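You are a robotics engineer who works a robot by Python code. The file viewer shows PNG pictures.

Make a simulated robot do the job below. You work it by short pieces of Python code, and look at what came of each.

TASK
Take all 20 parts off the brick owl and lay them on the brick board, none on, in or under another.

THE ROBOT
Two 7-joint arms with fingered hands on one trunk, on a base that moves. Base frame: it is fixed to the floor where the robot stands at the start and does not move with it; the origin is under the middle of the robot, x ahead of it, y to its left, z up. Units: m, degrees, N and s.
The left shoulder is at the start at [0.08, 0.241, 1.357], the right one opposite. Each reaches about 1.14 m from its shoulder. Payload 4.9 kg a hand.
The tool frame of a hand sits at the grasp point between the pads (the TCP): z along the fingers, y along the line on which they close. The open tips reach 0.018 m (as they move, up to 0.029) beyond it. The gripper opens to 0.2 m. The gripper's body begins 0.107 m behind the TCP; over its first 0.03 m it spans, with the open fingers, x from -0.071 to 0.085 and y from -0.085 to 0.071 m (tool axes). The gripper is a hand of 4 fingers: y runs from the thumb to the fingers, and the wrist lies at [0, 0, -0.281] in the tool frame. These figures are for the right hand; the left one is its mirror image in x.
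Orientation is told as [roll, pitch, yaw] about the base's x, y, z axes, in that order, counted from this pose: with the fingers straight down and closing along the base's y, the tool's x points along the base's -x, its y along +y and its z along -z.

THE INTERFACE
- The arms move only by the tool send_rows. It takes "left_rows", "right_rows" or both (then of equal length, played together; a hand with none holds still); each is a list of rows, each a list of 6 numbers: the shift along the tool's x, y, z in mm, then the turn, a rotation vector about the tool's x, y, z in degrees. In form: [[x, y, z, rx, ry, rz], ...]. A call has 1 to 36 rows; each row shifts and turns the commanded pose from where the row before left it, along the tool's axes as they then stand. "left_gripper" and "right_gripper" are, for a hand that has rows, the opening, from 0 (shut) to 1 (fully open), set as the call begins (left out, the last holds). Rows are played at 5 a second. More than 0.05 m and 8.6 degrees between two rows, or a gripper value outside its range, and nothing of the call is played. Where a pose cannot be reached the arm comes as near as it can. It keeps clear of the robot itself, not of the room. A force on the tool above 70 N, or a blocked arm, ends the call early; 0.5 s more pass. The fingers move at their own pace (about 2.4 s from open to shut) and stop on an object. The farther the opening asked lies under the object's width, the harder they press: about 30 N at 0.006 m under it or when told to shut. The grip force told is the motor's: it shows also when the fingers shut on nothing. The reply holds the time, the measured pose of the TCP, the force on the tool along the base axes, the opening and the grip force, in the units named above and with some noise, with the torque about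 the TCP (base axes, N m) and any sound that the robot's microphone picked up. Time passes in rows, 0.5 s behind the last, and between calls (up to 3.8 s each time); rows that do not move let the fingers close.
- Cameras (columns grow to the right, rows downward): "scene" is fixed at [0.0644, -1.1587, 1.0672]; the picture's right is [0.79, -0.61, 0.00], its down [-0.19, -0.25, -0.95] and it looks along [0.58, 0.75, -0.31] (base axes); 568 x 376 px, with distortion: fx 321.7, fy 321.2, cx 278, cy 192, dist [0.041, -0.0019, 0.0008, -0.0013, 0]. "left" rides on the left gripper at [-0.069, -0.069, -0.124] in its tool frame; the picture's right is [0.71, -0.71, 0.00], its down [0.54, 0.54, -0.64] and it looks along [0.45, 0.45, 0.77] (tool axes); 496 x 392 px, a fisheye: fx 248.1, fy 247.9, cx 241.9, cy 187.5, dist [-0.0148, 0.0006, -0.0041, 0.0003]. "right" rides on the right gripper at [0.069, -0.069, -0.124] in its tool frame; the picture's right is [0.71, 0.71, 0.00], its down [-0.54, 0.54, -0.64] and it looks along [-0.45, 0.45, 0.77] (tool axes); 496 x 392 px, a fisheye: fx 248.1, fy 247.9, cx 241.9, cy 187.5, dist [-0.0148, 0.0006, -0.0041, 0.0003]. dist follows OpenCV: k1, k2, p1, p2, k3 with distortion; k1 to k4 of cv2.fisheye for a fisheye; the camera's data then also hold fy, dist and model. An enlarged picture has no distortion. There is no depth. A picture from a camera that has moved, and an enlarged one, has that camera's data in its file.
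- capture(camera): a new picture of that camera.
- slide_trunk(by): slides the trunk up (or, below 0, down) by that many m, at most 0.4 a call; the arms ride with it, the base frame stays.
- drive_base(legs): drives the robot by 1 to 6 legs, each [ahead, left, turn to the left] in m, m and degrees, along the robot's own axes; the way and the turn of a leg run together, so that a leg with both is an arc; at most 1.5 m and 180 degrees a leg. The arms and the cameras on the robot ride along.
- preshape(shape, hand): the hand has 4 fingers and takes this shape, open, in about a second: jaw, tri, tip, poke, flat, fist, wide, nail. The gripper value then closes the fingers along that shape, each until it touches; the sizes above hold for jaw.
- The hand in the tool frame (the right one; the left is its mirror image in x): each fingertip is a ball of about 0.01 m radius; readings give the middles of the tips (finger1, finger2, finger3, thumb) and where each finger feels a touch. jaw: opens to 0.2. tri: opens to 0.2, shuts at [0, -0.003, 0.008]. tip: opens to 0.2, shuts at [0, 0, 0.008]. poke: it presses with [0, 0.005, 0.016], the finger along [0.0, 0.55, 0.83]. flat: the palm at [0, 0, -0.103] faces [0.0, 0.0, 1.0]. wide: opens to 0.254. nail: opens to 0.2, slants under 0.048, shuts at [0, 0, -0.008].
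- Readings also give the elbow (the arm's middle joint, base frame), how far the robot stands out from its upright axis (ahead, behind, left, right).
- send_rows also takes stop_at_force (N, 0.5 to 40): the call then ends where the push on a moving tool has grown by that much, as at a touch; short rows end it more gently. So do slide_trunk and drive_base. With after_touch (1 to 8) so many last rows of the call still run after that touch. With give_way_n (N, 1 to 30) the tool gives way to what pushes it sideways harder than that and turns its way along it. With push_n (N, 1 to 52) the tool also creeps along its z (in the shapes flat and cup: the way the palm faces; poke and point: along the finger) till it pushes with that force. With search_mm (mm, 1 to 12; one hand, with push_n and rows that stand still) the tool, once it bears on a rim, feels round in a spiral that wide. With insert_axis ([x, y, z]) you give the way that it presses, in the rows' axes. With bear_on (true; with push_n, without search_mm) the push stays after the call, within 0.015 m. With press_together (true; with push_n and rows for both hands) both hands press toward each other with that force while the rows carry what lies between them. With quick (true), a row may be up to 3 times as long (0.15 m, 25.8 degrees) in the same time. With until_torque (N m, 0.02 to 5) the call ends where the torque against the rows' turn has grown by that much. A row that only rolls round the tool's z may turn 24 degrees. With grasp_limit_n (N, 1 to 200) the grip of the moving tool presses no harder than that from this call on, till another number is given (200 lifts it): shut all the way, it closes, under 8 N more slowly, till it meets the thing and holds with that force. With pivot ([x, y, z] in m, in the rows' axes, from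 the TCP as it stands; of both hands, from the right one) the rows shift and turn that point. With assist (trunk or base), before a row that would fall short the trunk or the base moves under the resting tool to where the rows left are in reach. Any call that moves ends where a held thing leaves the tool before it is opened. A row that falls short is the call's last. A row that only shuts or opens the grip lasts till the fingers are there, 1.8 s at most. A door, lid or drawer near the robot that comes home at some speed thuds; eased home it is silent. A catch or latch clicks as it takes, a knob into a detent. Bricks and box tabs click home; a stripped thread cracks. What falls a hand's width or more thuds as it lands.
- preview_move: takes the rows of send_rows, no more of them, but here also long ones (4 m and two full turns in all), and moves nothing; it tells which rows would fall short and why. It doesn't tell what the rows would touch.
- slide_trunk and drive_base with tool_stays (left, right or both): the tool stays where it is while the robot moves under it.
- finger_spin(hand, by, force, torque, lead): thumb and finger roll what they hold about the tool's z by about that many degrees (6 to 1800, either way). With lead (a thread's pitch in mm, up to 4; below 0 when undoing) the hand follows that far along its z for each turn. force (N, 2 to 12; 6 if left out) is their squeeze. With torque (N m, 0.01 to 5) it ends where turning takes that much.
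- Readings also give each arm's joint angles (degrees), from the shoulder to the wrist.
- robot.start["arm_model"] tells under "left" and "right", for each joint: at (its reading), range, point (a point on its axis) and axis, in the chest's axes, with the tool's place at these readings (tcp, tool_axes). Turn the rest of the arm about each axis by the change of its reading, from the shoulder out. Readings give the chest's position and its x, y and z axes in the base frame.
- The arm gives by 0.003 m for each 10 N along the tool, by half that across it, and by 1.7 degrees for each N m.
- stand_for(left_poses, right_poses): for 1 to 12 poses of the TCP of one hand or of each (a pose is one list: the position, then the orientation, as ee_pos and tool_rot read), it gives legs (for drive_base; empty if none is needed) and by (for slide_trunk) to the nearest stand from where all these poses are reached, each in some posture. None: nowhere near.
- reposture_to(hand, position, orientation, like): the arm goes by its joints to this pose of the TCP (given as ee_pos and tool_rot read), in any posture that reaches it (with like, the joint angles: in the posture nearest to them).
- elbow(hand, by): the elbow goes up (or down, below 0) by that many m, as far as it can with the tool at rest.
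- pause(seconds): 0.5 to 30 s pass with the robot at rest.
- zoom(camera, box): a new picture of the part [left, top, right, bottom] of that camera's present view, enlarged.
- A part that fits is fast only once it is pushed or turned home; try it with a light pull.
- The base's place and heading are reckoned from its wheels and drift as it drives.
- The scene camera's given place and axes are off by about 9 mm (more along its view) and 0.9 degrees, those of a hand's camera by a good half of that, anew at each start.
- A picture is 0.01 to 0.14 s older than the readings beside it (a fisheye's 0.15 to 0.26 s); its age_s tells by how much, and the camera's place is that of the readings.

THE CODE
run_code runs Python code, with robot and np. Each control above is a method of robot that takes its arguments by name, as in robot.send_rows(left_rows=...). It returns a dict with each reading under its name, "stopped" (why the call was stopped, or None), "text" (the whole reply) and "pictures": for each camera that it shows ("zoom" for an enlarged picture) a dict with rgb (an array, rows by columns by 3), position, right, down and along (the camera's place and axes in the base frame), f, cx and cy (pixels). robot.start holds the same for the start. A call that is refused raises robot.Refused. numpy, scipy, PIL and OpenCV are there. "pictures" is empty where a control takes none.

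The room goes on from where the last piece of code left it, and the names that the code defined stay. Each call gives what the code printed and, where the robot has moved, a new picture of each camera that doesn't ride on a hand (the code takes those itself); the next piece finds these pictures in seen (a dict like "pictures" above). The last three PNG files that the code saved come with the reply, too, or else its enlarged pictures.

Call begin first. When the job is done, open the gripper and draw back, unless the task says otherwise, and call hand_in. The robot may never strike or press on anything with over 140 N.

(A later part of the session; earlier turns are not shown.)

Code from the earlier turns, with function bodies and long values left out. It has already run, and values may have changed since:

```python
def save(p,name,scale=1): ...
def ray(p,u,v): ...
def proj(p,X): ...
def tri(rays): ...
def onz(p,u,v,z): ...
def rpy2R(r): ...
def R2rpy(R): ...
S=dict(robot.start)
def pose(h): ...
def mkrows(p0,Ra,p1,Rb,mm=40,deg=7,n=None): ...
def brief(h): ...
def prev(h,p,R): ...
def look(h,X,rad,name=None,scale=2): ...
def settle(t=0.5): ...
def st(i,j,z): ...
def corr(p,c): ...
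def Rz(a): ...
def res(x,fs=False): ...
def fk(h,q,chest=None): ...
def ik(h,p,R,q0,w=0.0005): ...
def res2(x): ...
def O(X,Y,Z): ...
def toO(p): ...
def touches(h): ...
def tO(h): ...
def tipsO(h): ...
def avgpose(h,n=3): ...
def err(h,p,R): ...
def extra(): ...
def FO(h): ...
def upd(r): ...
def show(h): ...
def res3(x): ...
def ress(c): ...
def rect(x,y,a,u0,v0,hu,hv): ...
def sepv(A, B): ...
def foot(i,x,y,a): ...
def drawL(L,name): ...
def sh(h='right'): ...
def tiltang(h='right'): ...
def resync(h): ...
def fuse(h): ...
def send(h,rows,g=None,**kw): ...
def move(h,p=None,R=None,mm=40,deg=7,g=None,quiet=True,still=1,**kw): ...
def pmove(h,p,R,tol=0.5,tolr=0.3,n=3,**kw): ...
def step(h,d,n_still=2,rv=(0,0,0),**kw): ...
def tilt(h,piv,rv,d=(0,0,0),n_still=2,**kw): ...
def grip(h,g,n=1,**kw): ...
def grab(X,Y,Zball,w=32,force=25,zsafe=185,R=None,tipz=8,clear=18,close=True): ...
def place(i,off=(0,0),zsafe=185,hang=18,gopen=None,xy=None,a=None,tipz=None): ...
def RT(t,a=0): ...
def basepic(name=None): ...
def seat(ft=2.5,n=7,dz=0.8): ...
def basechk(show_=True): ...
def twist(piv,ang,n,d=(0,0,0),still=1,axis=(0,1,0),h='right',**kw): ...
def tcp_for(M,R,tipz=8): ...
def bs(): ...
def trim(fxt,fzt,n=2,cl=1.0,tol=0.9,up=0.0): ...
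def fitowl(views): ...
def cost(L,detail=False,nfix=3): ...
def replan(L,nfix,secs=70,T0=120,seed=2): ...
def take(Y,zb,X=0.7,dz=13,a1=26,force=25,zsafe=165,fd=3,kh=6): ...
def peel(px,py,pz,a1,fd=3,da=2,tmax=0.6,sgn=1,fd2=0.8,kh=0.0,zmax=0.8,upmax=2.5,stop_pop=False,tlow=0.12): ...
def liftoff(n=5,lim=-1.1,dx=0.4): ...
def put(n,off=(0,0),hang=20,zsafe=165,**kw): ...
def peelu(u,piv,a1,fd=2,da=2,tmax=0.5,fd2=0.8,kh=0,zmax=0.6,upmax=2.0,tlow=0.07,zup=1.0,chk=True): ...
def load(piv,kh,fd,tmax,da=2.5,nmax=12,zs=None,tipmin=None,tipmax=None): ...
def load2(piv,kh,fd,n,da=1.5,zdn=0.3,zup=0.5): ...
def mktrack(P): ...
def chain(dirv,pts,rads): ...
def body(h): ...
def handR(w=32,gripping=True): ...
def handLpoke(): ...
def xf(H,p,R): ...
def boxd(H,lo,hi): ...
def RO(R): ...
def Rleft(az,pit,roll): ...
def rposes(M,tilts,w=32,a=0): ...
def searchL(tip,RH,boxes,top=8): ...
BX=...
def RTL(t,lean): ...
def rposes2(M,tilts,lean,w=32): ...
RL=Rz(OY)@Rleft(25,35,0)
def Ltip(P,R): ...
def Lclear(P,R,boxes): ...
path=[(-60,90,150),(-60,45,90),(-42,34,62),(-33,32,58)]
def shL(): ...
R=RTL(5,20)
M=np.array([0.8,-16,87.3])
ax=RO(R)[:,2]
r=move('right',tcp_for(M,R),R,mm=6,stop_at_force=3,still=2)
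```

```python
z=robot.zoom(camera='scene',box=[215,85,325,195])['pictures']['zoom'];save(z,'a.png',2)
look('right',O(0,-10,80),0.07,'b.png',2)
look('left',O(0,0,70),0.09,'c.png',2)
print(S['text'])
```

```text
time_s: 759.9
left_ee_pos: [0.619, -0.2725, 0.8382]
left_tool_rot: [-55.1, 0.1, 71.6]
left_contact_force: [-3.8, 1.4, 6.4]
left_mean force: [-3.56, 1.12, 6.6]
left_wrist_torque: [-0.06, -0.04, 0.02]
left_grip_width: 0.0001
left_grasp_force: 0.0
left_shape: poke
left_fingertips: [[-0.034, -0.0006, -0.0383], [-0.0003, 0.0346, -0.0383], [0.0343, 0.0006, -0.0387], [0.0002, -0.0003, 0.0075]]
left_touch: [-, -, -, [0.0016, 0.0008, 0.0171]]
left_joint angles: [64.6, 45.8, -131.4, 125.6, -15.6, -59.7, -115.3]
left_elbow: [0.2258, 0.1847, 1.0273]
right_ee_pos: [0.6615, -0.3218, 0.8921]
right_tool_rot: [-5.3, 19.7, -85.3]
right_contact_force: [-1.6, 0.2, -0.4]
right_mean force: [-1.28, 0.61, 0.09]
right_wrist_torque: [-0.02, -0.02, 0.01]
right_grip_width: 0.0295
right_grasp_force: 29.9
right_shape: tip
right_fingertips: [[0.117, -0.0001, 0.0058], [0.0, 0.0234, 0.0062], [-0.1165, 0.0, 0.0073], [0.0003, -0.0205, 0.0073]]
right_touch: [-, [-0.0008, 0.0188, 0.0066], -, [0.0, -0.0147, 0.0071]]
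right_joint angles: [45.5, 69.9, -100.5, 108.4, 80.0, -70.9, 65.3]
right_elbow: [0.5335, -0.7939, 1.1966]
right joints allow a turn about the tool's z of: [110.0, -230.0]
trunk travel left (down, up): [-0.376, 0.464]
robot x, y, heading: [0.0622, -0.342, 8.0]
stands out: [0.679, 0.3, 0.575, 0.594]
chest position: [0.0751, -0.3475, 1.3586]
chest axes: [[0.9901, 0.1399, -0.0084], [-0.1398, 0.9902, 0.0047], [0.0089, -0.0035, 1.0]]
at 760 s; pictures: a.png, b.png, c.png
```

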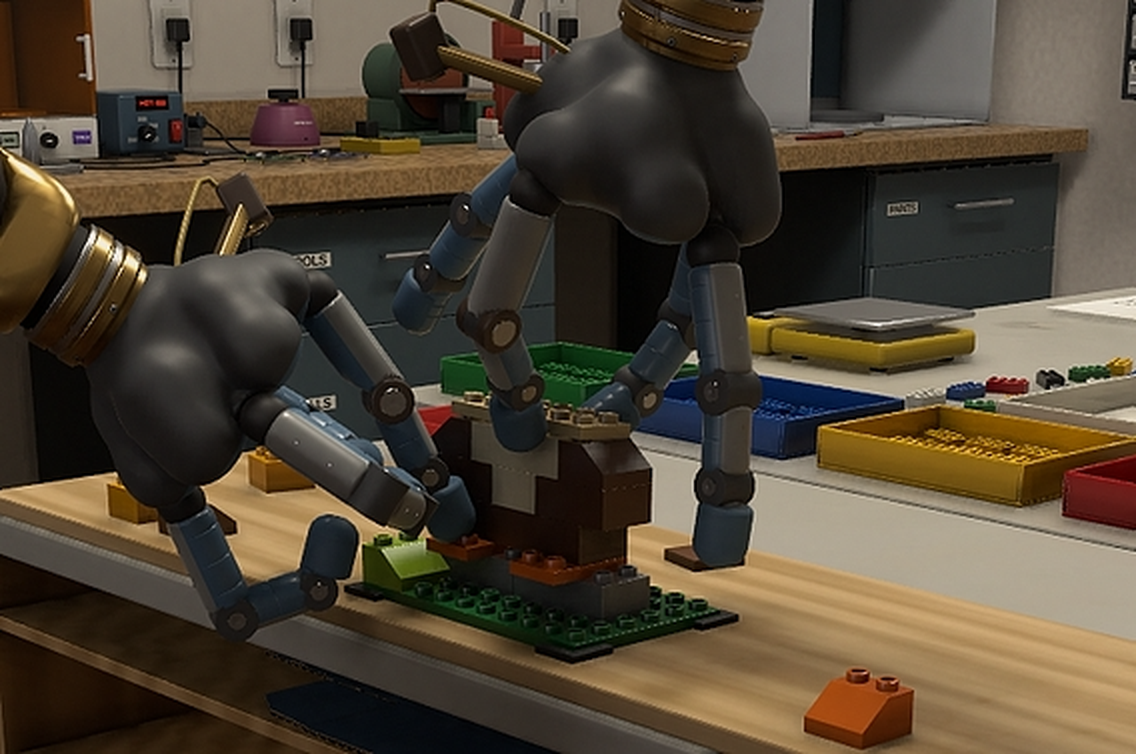

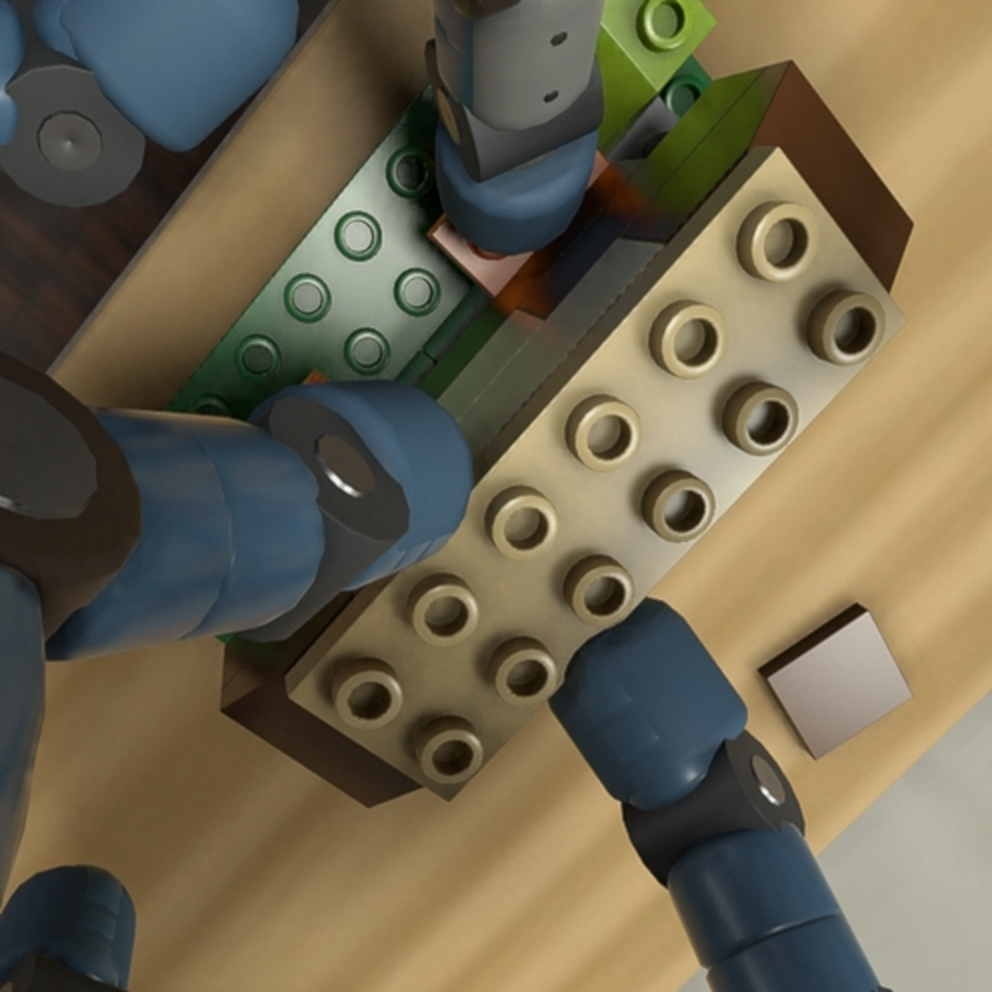

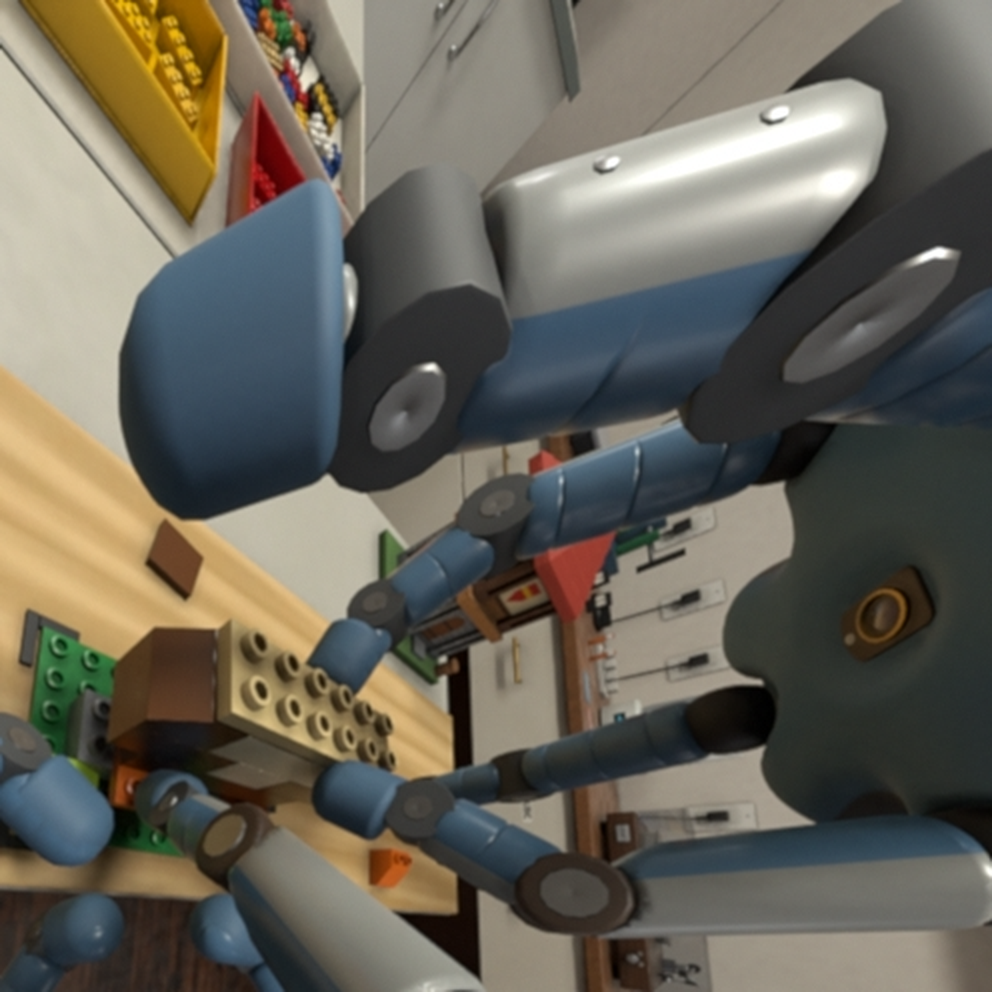

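```python
def lhold(ft=9,n=4):
    for i in range(n):
        f,t=FO('left')
        if abs(f[2]-ft)<0.8: break
        step('left',[0,0,float(np.clip((f[2]-ft)*0.25,-0.7,0.7))],3)
    shL()
lhold(8.5)
def rock(piv,a1,pull=3,kh=14,da=1.5,tmax=0.34,upmax=1.5,nmax=14,Yc=None):
    for k in range(nmax):
        a=tiltang()
        if abs(a-a1)<0.6: break
        s=np.sign(a1-a);f,t=FO('right')
        d=(float(np.clip(0.3*(f[0]+t[1]*kh),-.6,.6)),float(np.clip(0.2*f[1],-.4,.4)),float(np.clip((f[2]+pull)*0.25,-0.6,0.6)))
        r=tilt('right',piv,(0,s*min(da,abs(a1-a)),0),d=d,n_still=3)
        o,_=basechk(False);f,t=FO('right');tt=[x for x in (tO('right') or []) if x]
        print('%5.1f'%tiltang(),'F',f,'T',t,'gf',S['right_grasp_force'],'w',S['right_grip_width'],'tips',[(x[0],x[2]) for x in tt],'up',o[:,1].round(1),'L',FO('left')[0],*extra())
        if r['stopped'] or abs(t[1])>tmax or S['right_grip_width']<0.024 or o[:,1].max()>upmax or S['right_grasp_force']<15: print('ABORT');return False
    return True
bs()
rock((-8,-17,85),-2.5,pull=2.5)
def pics():
    z=robot.zoom(camera='scene',box=[240,118,300,178])['pictures']['zoom'];save(z,'a.png',1)
    look('left',O(0,40,84),0.035,'c.png',1)
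pics()
```

```text
L tip [-32.3, 32.1, 35.0] F [-3.1  2.1  7.8] [[-25.2, 27.5, 29.3]] []
     base up [-0.1 -0.1 -0.3 -0.1 -0.1] right 0.5
  3.8 F [-1.1 -0.3 -3.5] T [-0.01  0.02  0.03] gf 29.5 w 0.0296 tips [(16.8, 86.7), (-14.3, 89.3)] up [-0.1 -0.1 -0.1 -0.1 -0.1] L [-1.5  1.7  8.4]
  2.4 F [ 0.1 -0.5 -1.8] T [-0.    0.07  0.  ] gf 30.5 w 0.0296 tips [(16.6, 87.6), (-14.8, 88.9)] up [-0.  -0.  -0.   0.3  0.4] L [-1.1  1.8  8.4]
  0.9 F [-1.8  0.8 -3.7] T [-0.01  0.18  0.06] gf 29.9 w 0.0292 tips [(17.6, 88.2), (-14.1, 88.7)] up [-0.  -0.  -0.   0.1  0.1] L [-1.   1.6  7.9]
 -0.8 F [-1.9 -0.7 -2.6] T [-0.03  0.16  0.04] gf 30.2 w 0.0292 tips [(16.4, 88.2), (-14.2, 89.0)] up [-0.  -0.  -0.   0.1  0.1] L [-0.4  0.9  7.3]
 -2.0 F [-1.3  0.9 -2.8] T [0.03 0.23 0.  ] gf 29.4 w 0.0292 tips [(17.2, 89.6), (-14.2, 88.8)] up [-0.  -0.  -0.   0.1  0.3] L [-0.9  0.4  7.7]
at 766 s; pictures: scene, a.png, c.png
```

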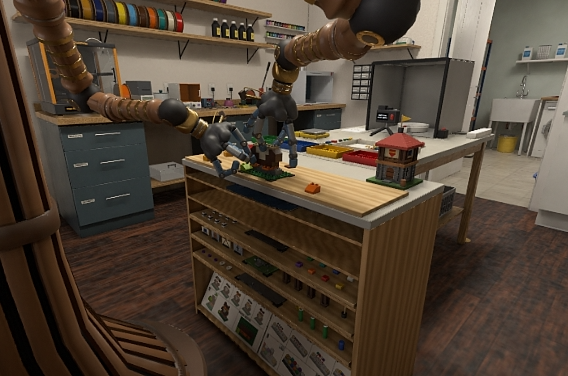

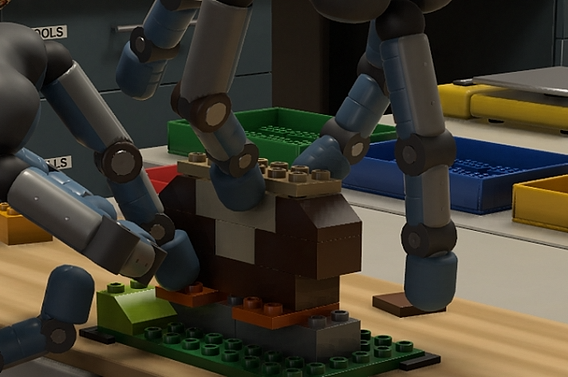

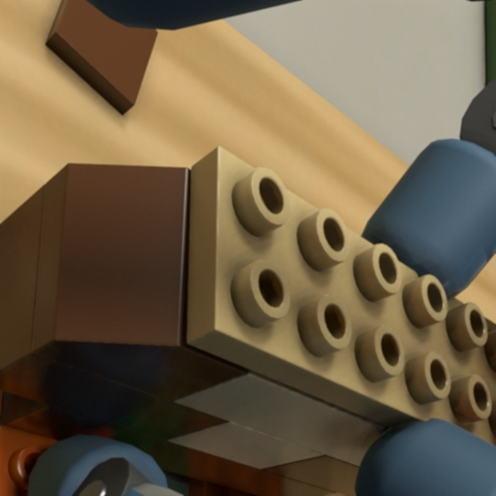

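```python
rock((-8,-17,85),-4.6,pull=2.5,da=1.2)
def pics():
    z=robot.zoom(camera='scene',box=[252,130,290,156])['pictures']['zoom'];save(z,'a.png',1.5)
    look('right',O(0,-10,86),0.04,'b.png',1.5)
    look('left',O(0,35,84),0.03,'c.png',1.5)
pics()
```

```text
-3.3 F [-2.5  0.1 -2.2] T [0.02 0.21 0.04] gf 30.2 w 0.0292 tips [(16.6, 89.7), (-14.4, 88.4)] up [-0. -0. -0. -0. -0.] L [-0.5  0.9  7.1]
 -4.6 F [-2.5  0.4 -1.9] T [ 0.01  0.2  -0.01] gf 29.6 w 0.0284 tips [(18.3, 90.2), (-13.4, 86.2)] up [-0. -0. -0. -0. -0.] L [-0.9  1.   6.6]
at 768 s; pictures: scene, a.png, b.png, c.png
```

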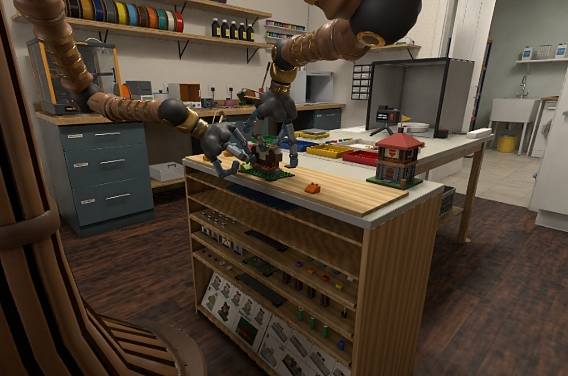

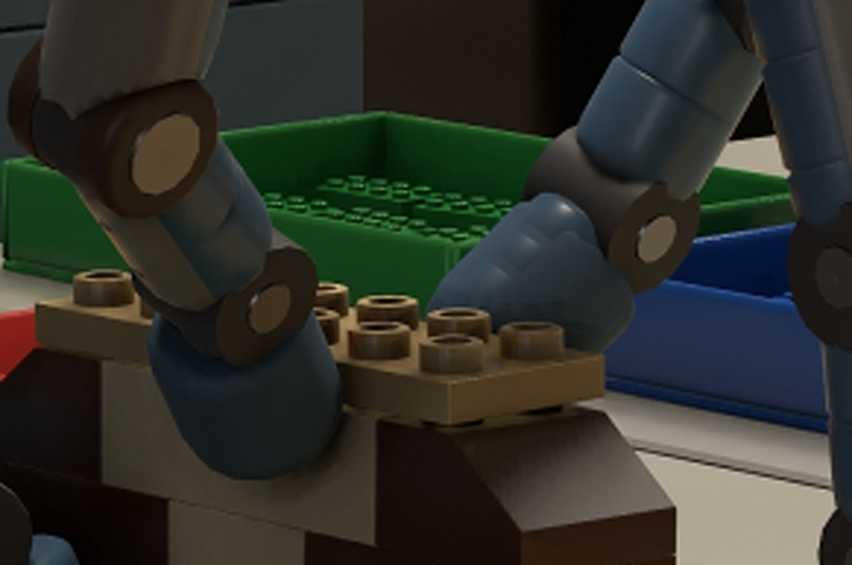

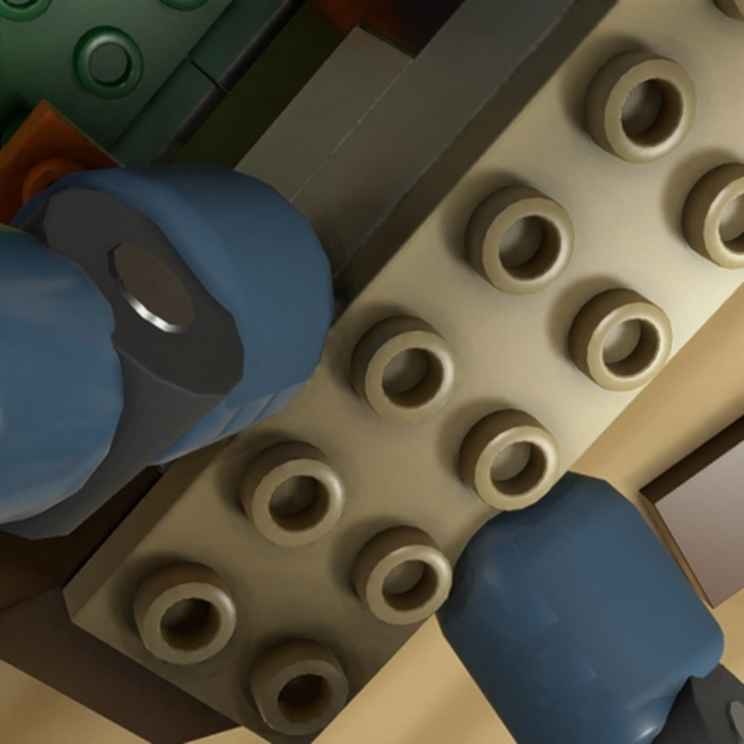

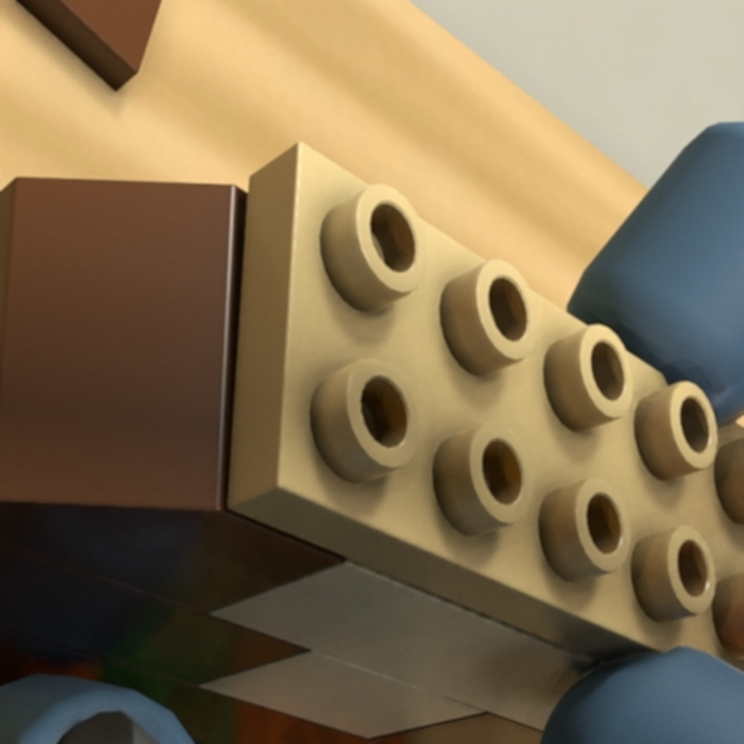

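```python
lhold(12)
rock((4,-17,85),9,pull=4.5,da=1.5,kh=10)
pics()
```

```text
L tip [-29.4, 32.4, 36.0] F [-1.   1.6 11.8] [[-23.4, 26.8, 30.4]] []
 -3.0 F [-1.9 -1.7 -3.9] T [-0.05  0.12  0.  ] gf 30.1 w 0.0282 tips [(17.2, 90.2), (-14.4, 87.6)] up [-0. -0. -0. -0. -0.] L [-0.4  1.4 12.3]
 -2.1 F [-0.4 -1.5 -4.2] T [-0.02  0.05 -0.02] gf 30.1 w 0.0282 tips [(17.5, 90.1), (-14.5, 87.5)] up [-0. -0. -0. -0. -0.] L [-0.5  1.  12.5]
 -0.7 F [-0.7 -1.7 -5. ] T [-0.03 -0.01  0.03] gf 30.1 w 0.0285 tips [(17.5, 89.7), (-13.6, 87.8)] up [0.1 0.3 0.3 0.4 0.4] L [-0.5  1.  13. ]
  0.6 F [ 0.1 -1.  -5.3] T [-0.02 -0.02 -0.02] gf 30.1 w 0.0285 tips [(17.2, 89.0), (-14.2, 88.9)] up [-0.  -0.  -0.   0.1  0.1] L [-0.2  0.9 12.7]
  2.0 F [ 0.3 -1.  -5.5] T [ 0.02 -0.12  0.04] gf 30.1 w 0.0284 tips [(16.9, 89.0), (-14.0, 88.6)] up [-0. -0. -0. -0. -0.] L [-0.8  1.1 13.2]
  3.7 F [ 1.4 -0.2 -5. ] T [-0.04 -0.15 -0.03] gf 29.9 w 0.0285 tips [(17.6, 91.1), (-13.9, 92.7)] up [-0.  -0.  -0.1 -0.  -0. ] L [-0.8  1.2 13. ]
  5.3 F [ 1.   1.1 -3.3] T [-0.   -0.22  0.  ] gf 30.5 w 0.0285 tips [(17.8, 90.3), (-13.3, 93.3)] up [-0. -0. -0. -0. -0.] L [-1.4  1.  12.1]
  6.8 F [ 2.  -0.5 -3.7] T [ 0.   -0.16  0.01] gf 29.6 w 0.0286 tips [(18.0, 87.9), (-14.1, 92.5)] up [-0. -0. -0. -0. -0.] L [-1.6  1.7 12.6]
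  8.2 F [ 1.5 -0.3 -2.2] T [-0.   -0.2   0.01] gf 30.2 w 0.0286 tips [(18.3, 88.0), (-14.1, 92.7)] up [-0.  -0.  -0.1 -0.  -0. ] L [-1.4  1.4 12.4]
  8.8 F [ 0.7  0.9 -4.8] T [-0.03 -0.21  0.01] gf 30.2 w 0.0284 tips [(17.9, 88.0), (-12.9, 92.9)] up [-0. -0. -0. -0. -0.] L [-2.4  2.6 13. ]
at 781 s; pictures: scene, a.png, b.png, c.png
```

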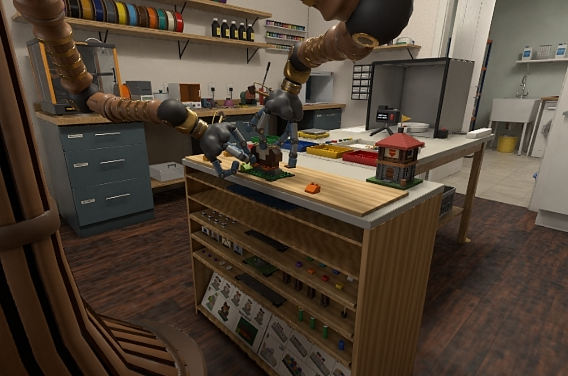

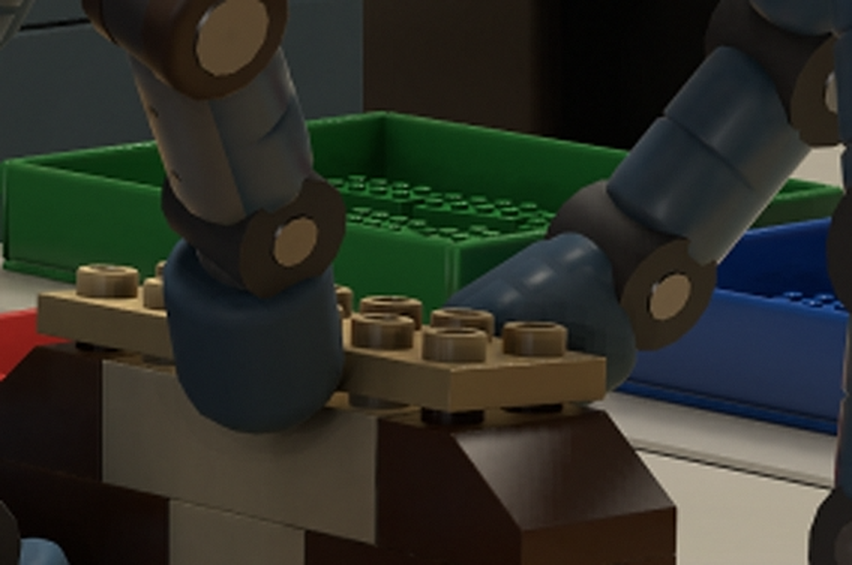

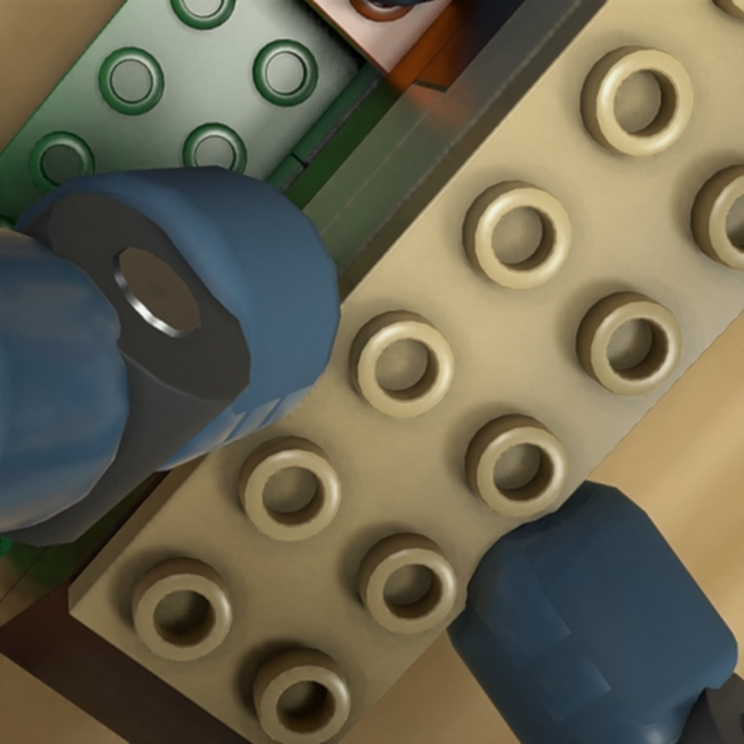

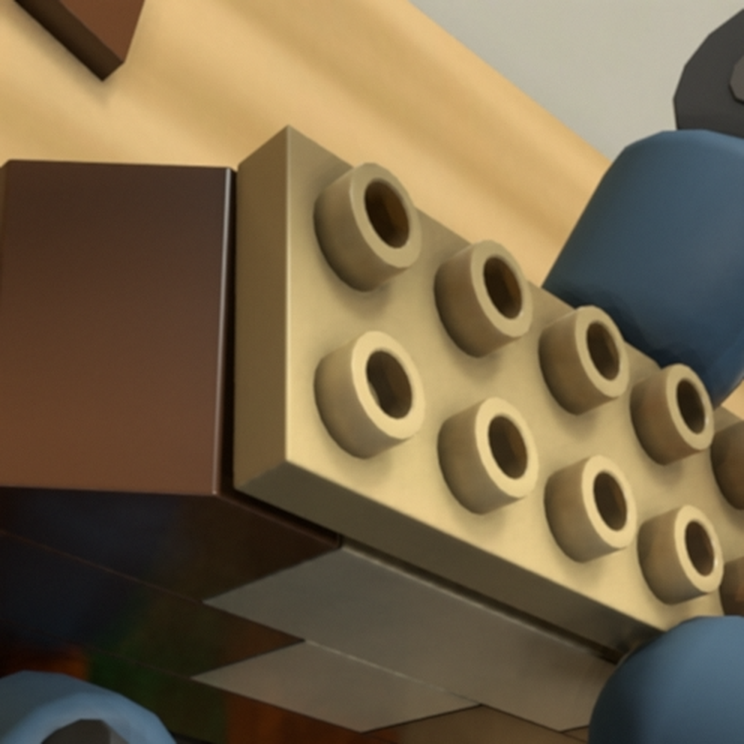

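```python
def regrip(Zc,tl,Y=-17,X=None,lean=20,w=32):
    # unload
    for k in range(5):
        f,t=FO('right')
        if abs(t[1])<0.07 and abs(f[2])<1.2 and abs(f[0])<1.2: break
        tilt('right',(0,Y,Zc),(0,float(np.clip(t[1]*22,-2,2)),0),d=(float(np.clip(0.3*f[0],-.6,.6)),0,float(np.clip(0.25*f[2],-.7,.7))),n_still=2)
    sh()
    tt=[x for x in tO('right') if x];X=(tt[0][0]+tt[1][0])/2 if X is None else X
    grip('right',(w+9)/200,4);sh()
    R=RTL(tl,lean);pmove('right',tcp_for((X,Y,Zc),R,6.8),R,n=3,tol=0.4,mm=2,deg=2);sh()
    grip('right',0,1,grasp_limit_n=30);step('right',[0,0,0],3);sh();bs()
regrip(87.3,7,X=1.0)
pics()
```

```text
O [  1.6 -18.7  96.6] tilt 3.9 F [-1.4  1.5  2.1] T [ 0.04 -0.02  0.  ] w 0.0284 gf 30.1 [[19.4, -16.5, 88.5], [-12.5, -16.2, 91.2]] []
O [  1.3 -18.9  96.1] tilt 4.1 F [-0.3  0.5  1.1] T [ 0.03 -0.01 -0.01] w 0.0418 gf 0.0 [] []
O [  1.3 -19.   93.7] tilt 6.9 F [ 0.5 -0.3 -0.5] T [-0.04  0.04  0.  ] w 0.0414 gf 0.1 [] []
O [  2.3 -19.6  93.6] tilt 6.9 F [-1.   0.7  0. ] T [ 0.01 -0.    0.01] w 0.0285 gf 29.8 [[18.2, -17.8, 83.9], [-13.0, -17.1, 89.6]] []
     base up [-0. -0. -0. -0. -0.] right 1.3
at 791 s; pictures: scene, a.png, b.png, c.png
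```

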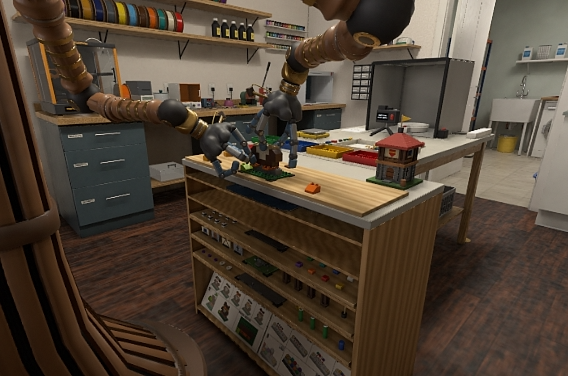

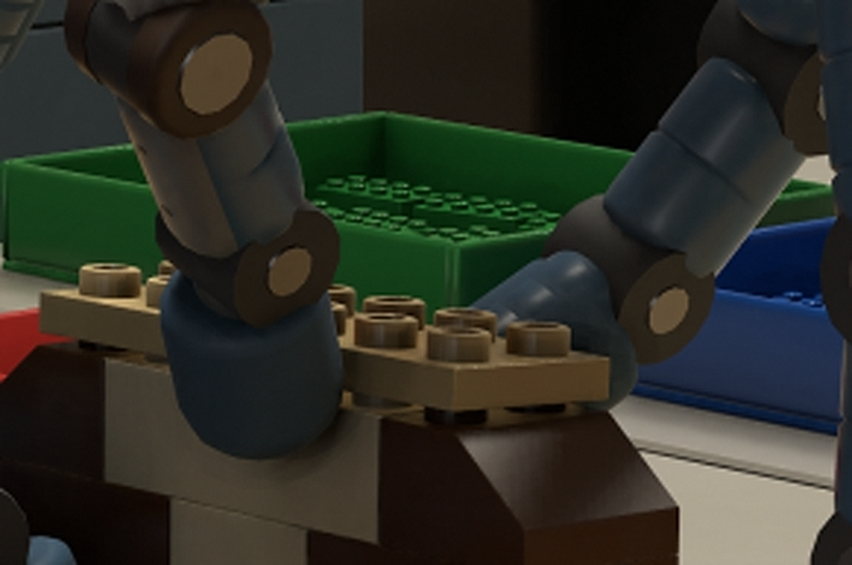

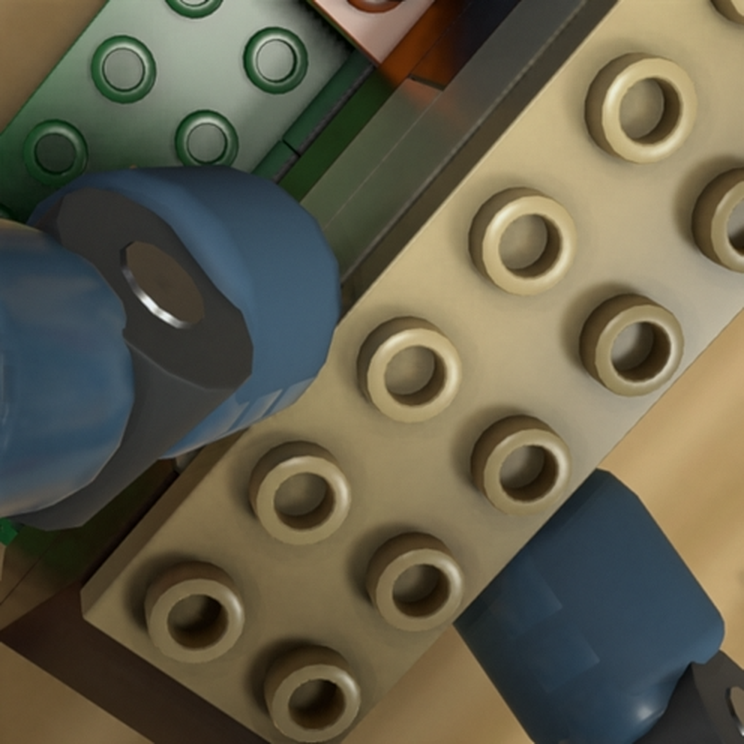

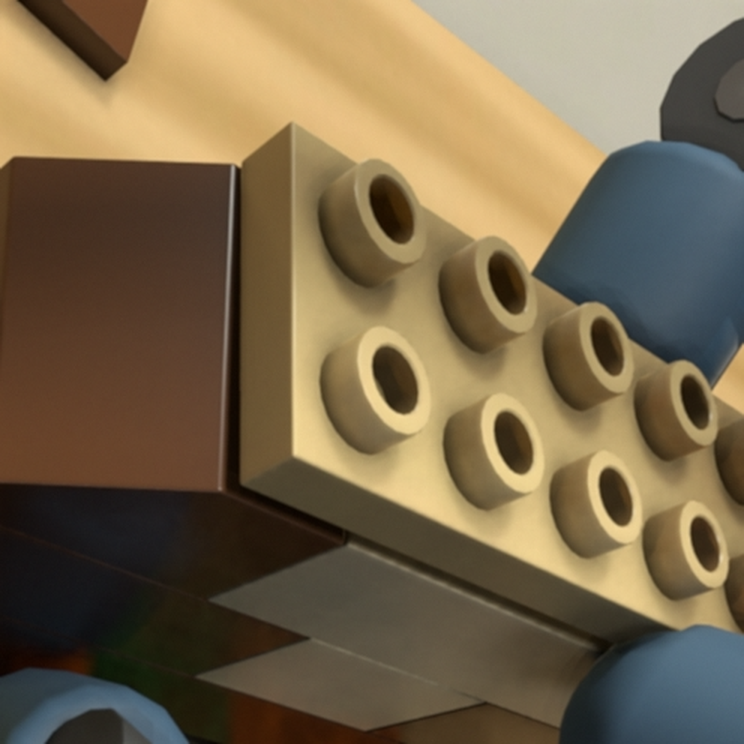

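```python
rock((-5,-17,86),-6.5,pull=4.5,da=1.7,kh=14)
pics()
```

```text
5.5 F [-0.6  1.8 -0.7] T [ 0.01 -0.    0.03] gf 29.9 w 0.0284 tips [(17.1, 83.6), (-13.9, 87.4)] up [-0. -0. -0. -0. -0.] L [-2.3  2.7 12.6]
  3.8 F [-1.3  0.2 -1.8] T [-0.01  0.02  0.04] gf 30.0 w 0.028 tips [(17.5, 85.9), (-14.2, 88.1)] up [-0. -0. -0. -0. -0.] L [-2.   2.5 12.4]
  1.8 F [-0.5  0.2 -3.3] T [0.01 0.05 0.01] gf 30.1 w 0.028 tips [(17.0, 85.7), (-13.1, 87.7)] up [-0. -0. -0. -0. -0.] L [-1.5  2.1 13. ] heard: pop
  0.3 F [-2.2 -0.  -3.4] T [-0.03  0.13  0.07] gf 30.0 w 0.028 tips [(17.8, 86.7), (-13.1, 87.5)] up [-0. -0. -0. -0. -0.] L [-1.3  2.2 12.8]
 -1.5 F [-2.5 -1.4 -3.2] T [-0.02  0.18  0.07] gf 30.0 w 0.0275 tips [(17.9, 90.3), (-13.2, 89.3)] up [0.3 0.4 0.5 0.5 0.5] L [-1.3  2.6 13.4]
 -3.4 F [-0.2  0.2 -0.6] T [-0.04  0.03 -0.06] gf 29.8 w 0.0275 tips [(18.5, 92.0), (-12.2, 89.8)] up [-0. -0. -0. -0. -0.] L [-1.4  1.8 12.7]
 -4.7 F [ 0.6  0.1 -0.2] T [-0.07  0.01 -0.02] gf 30.4 w 0.0275 tips [(16.0, 93.2), (-14.5, 89.6)] up [-0. -0. -0. -0. -0.] L [-1.4  1.8 12.6]
 -6.7 F [-1.8  0.9 -2. ] T [ 0.    0.04 -0.01] gf 30.0 w 0.0276 tips [(14.9, 94.0), (-16.4, 89.9)] up [-0. -0. -0. -0. -0.] L [-2.   1.9 12.2]
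at 802 s; pictures: scene, a.png, b.png, c.png
```

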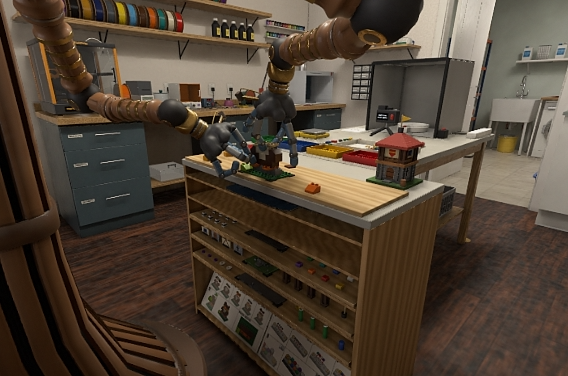

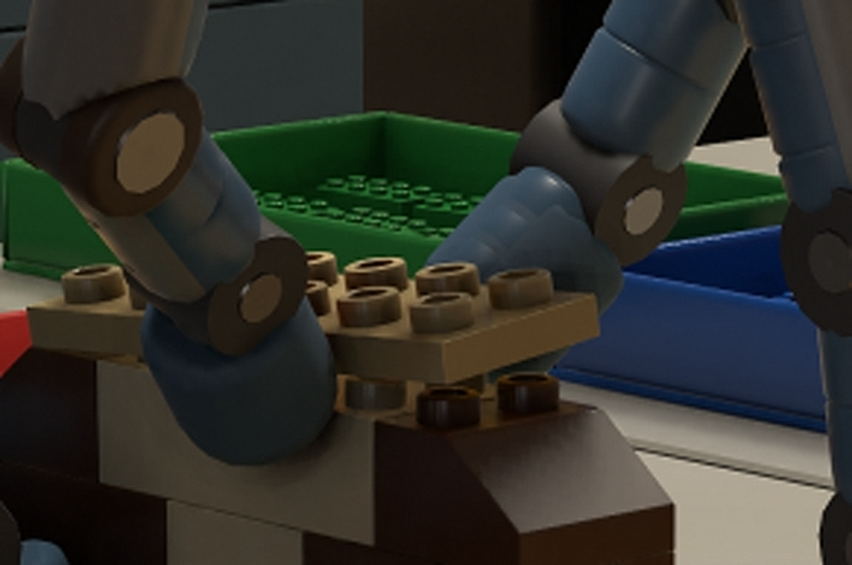

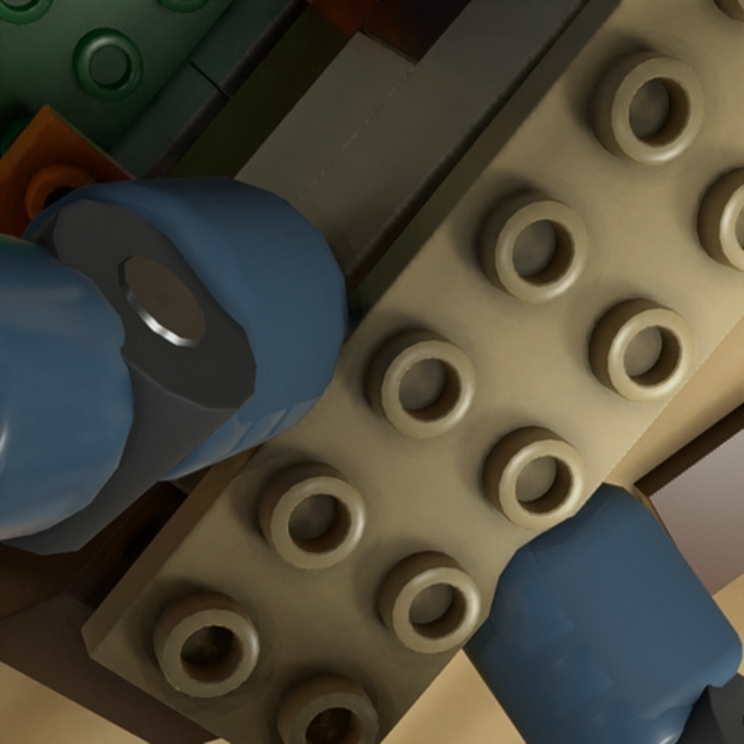

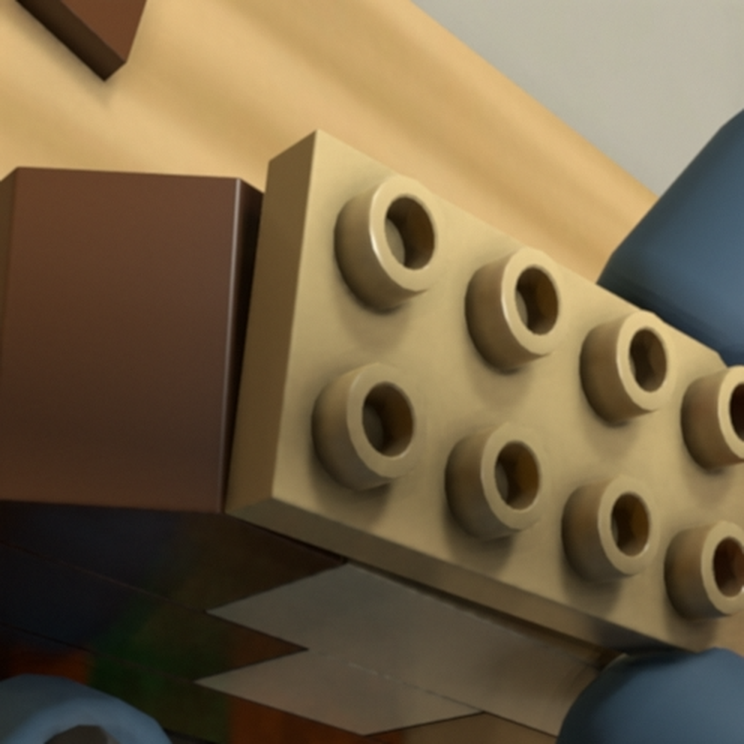

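```python
for i in range(9):
    f,t=FO('right')
    if f[2]<-5: break
    step('right',[float(np.clip(0.2*f[0],-.4,.4)),float(np.clip(0.15*f[1],-.4,.4)),1.0],2);sh()
    if S['right_grasp_force']<15: break
bs();pics()
```

```text
O [ -0.8 -20.  100.3] tilt -6.7 F [-1.6  1.1 -1.8] T [-0.   -0.01 -0.05] w 0.0276 gf 30.7 [[17.0, -16.0, 96.3], [-15.4, -17.5, 92.1]] []
O [ -0.7 -19.  101.4] tilt -6.7 F [-0.1 -0.2 -0.9] T [ 0.01 -0.01 -0.02] w 0.0282 gf 30.0 [[16.5, -14.9, 96.4], [-15.6, -16.2, 93.1]] []
O [ -1.  -19.3 100.7] tilt -6.7 F [-0.6  0.4 -0.8] T [-0.01  0.03 -0.03] w 0.0282 gf 30.1 [[16.4, -16.1, 96.2], [-14.8, -17.2, 91.8]] []
O [ -1.1 -17.9 103.6] tilt -6.7 F [-0.9  1.3 -0.8] T [0.   0.04 0.01] w 0.0282 gf 30.0 [[15.9, -15.4, 98.8], [-15.5, -15.2, 95.5]] []
O [ -2.6 -18.2 104.3] tilt -6.7 F [-0.2  0.2 -1. ] T [-0.03 -0.01  0.02] w 0.0282 gf 29.6 [[15.2, -15.3, 100.5], [-17.0, -15.6, 96.7]] ['heard: pop']
O [ -1.3 -17.9 104.7] tilt -6.7 F [-0.8  0.8 -0.9] T [-0.05  0.01  0.01] w 0.0282 gf 30.0 [[16.3, -15.6, 100.5], [-15.6, -15.3, 96.5]] []
O [ -1.4 -18.8 106. ] tilt -6.7 F [-0.6  1.3 -1.2] T [-0.02  0.04  0.03] w 0.0282 gf 30.3 [[16.4, -17.0, 101.9], [-14.6, -16.5, 97.9]] []
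O [ -1.5 -17.9 107.5] tilt -6.7 F [-0.1  0.1 -0.8] T [-0.04 -0.01  0.03] w 0.0282 gf 30.1 [[15.9, -15.5, 102.3], [-15.7, -15.6, 99.1]] []
O [ -1.4 -17.9 107.7] tilt -6.7 F [-0.8  1.4 -1.3] T [-0.04  0.02  0.05] w 0.0282 gf 29.9 [[16.5, -14.6, 102.6], [-15.3, -16.1, 100.5]] []
     base up [-0. -0. -0. -0. -0.] right 1.5
at 812 s; pictures: scene, a.png, b.png, c.png
```

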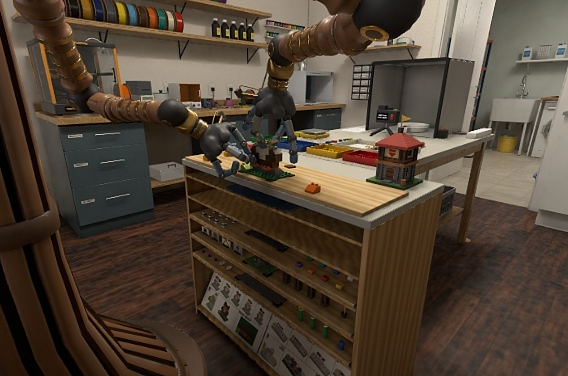

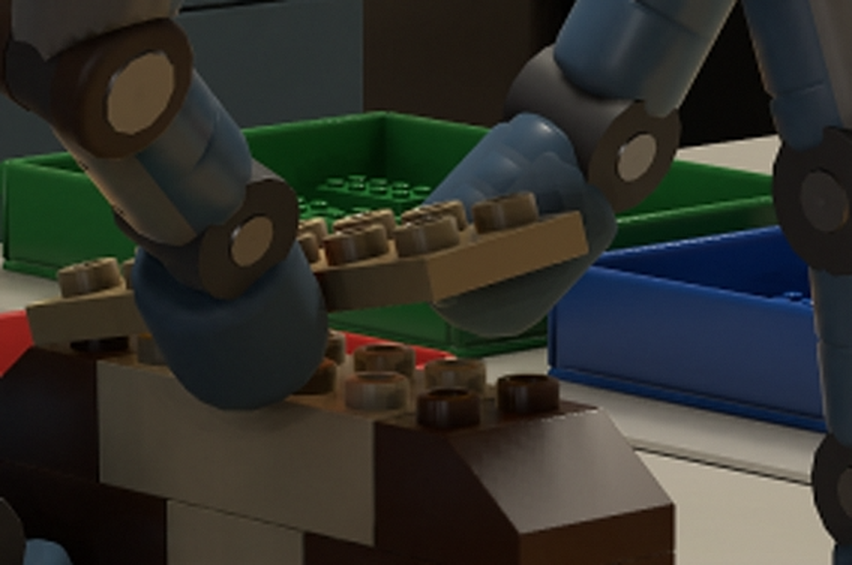

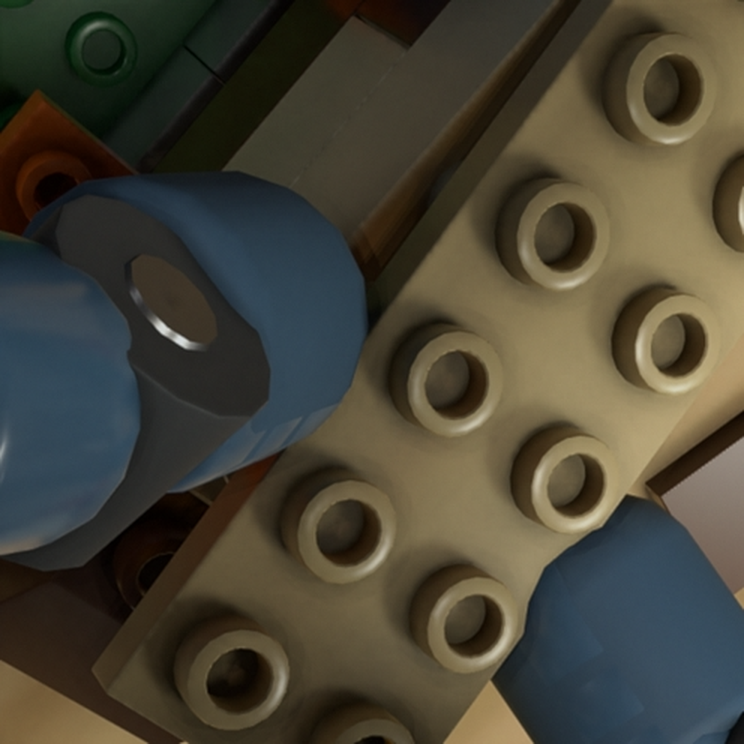

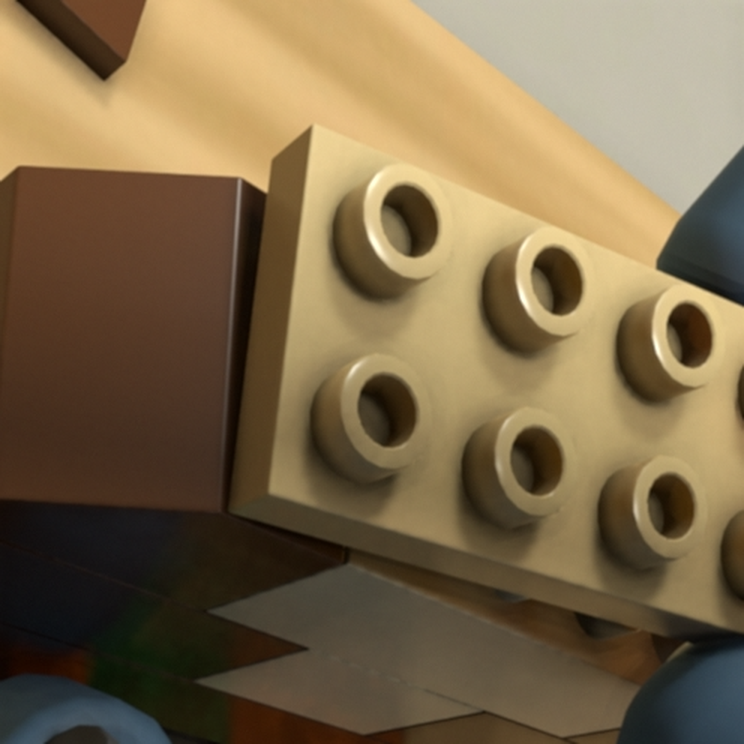

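```python
for i in range(7):
    f,t=FO('right')
    if f[2]<-4: break
    step('right',[float(np.clip(0.15*(f[0]+0.4),-.4,.4)),0.25+float(np.clip(0.15*(f[1]-0.6),-.4,.4)),1.2],2);sh()
    if S['right_grasp_force']<15: break
bs();pics()
```

```text
O [ -2.5 -17.1 108.6] tilt -6.7 F [ 0.   0.3 -1.1] T [-0.05  0.02  0.04] w 0.0282 gf 30.2 [[14.4, -14.3, 103.7], [-16.6, -15.0, 100.4]] []
O [ -2.3 -17.7 110. ] tilt -6.7 F [-0.3  0.2 -0.2] T [-0.03 -0.01 -0.05] w 0.0282 gf 29.9 [[15.1, -15.2, 105.2], [-16.7, -14.8, 102.3]] []
O [ -1.4 -17.6 110.8] tilt -6.7 F [-0.2  0.1  0. ] T [-0.   -0.01 -0.01] w 0.0282 gf 30.3 [[16.2, -15.3, 106.5], [-15.7, -14.9, 102.2]] []
O [ -0.5 -17.4 111.8] tilt -6.7 F [-0.3  0.   0.2] T [ 0.02 -0.04  0.  ] w 0.0282 gf 30.0 [[17.2, -14.6, 107.2], [-14.7, -14.6, 103.7]] []
O [ -1.6 -17.3 112.5] tilt -6.7 F [-0.  -0.1 -0.2] T [ 0.01  0.01 -0.02] w 0.0282 gf 30.0 [[15.9, -14.8, 107.9], [-15.2, -15.1, 104.7]] []
O [ -1.4 -16.8 116. ] tilt -6.8 F [ 0.1 -0.4 -0. ] T [ 0.04 -0.    0.01] w 0.0282 gf 30.1 [[16.6, -13.2, 112.2], [-15.2, -14.2, 107.9]] []
O [ -2.4 -18.6 116.3] tilt -6.7 F [-0.2 -0.  -0.4] T [-0.01 -0.01 -0.02] w 0.0282 gf 29.9 [[15.1, -14.5, 113.0], [-16.2, -16.9, 106.9]] []
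     base up [-0. -0. -0. -0. -0.] right 1.6
at 820 s; pictures: scene, a.png, b.png, c.png
```

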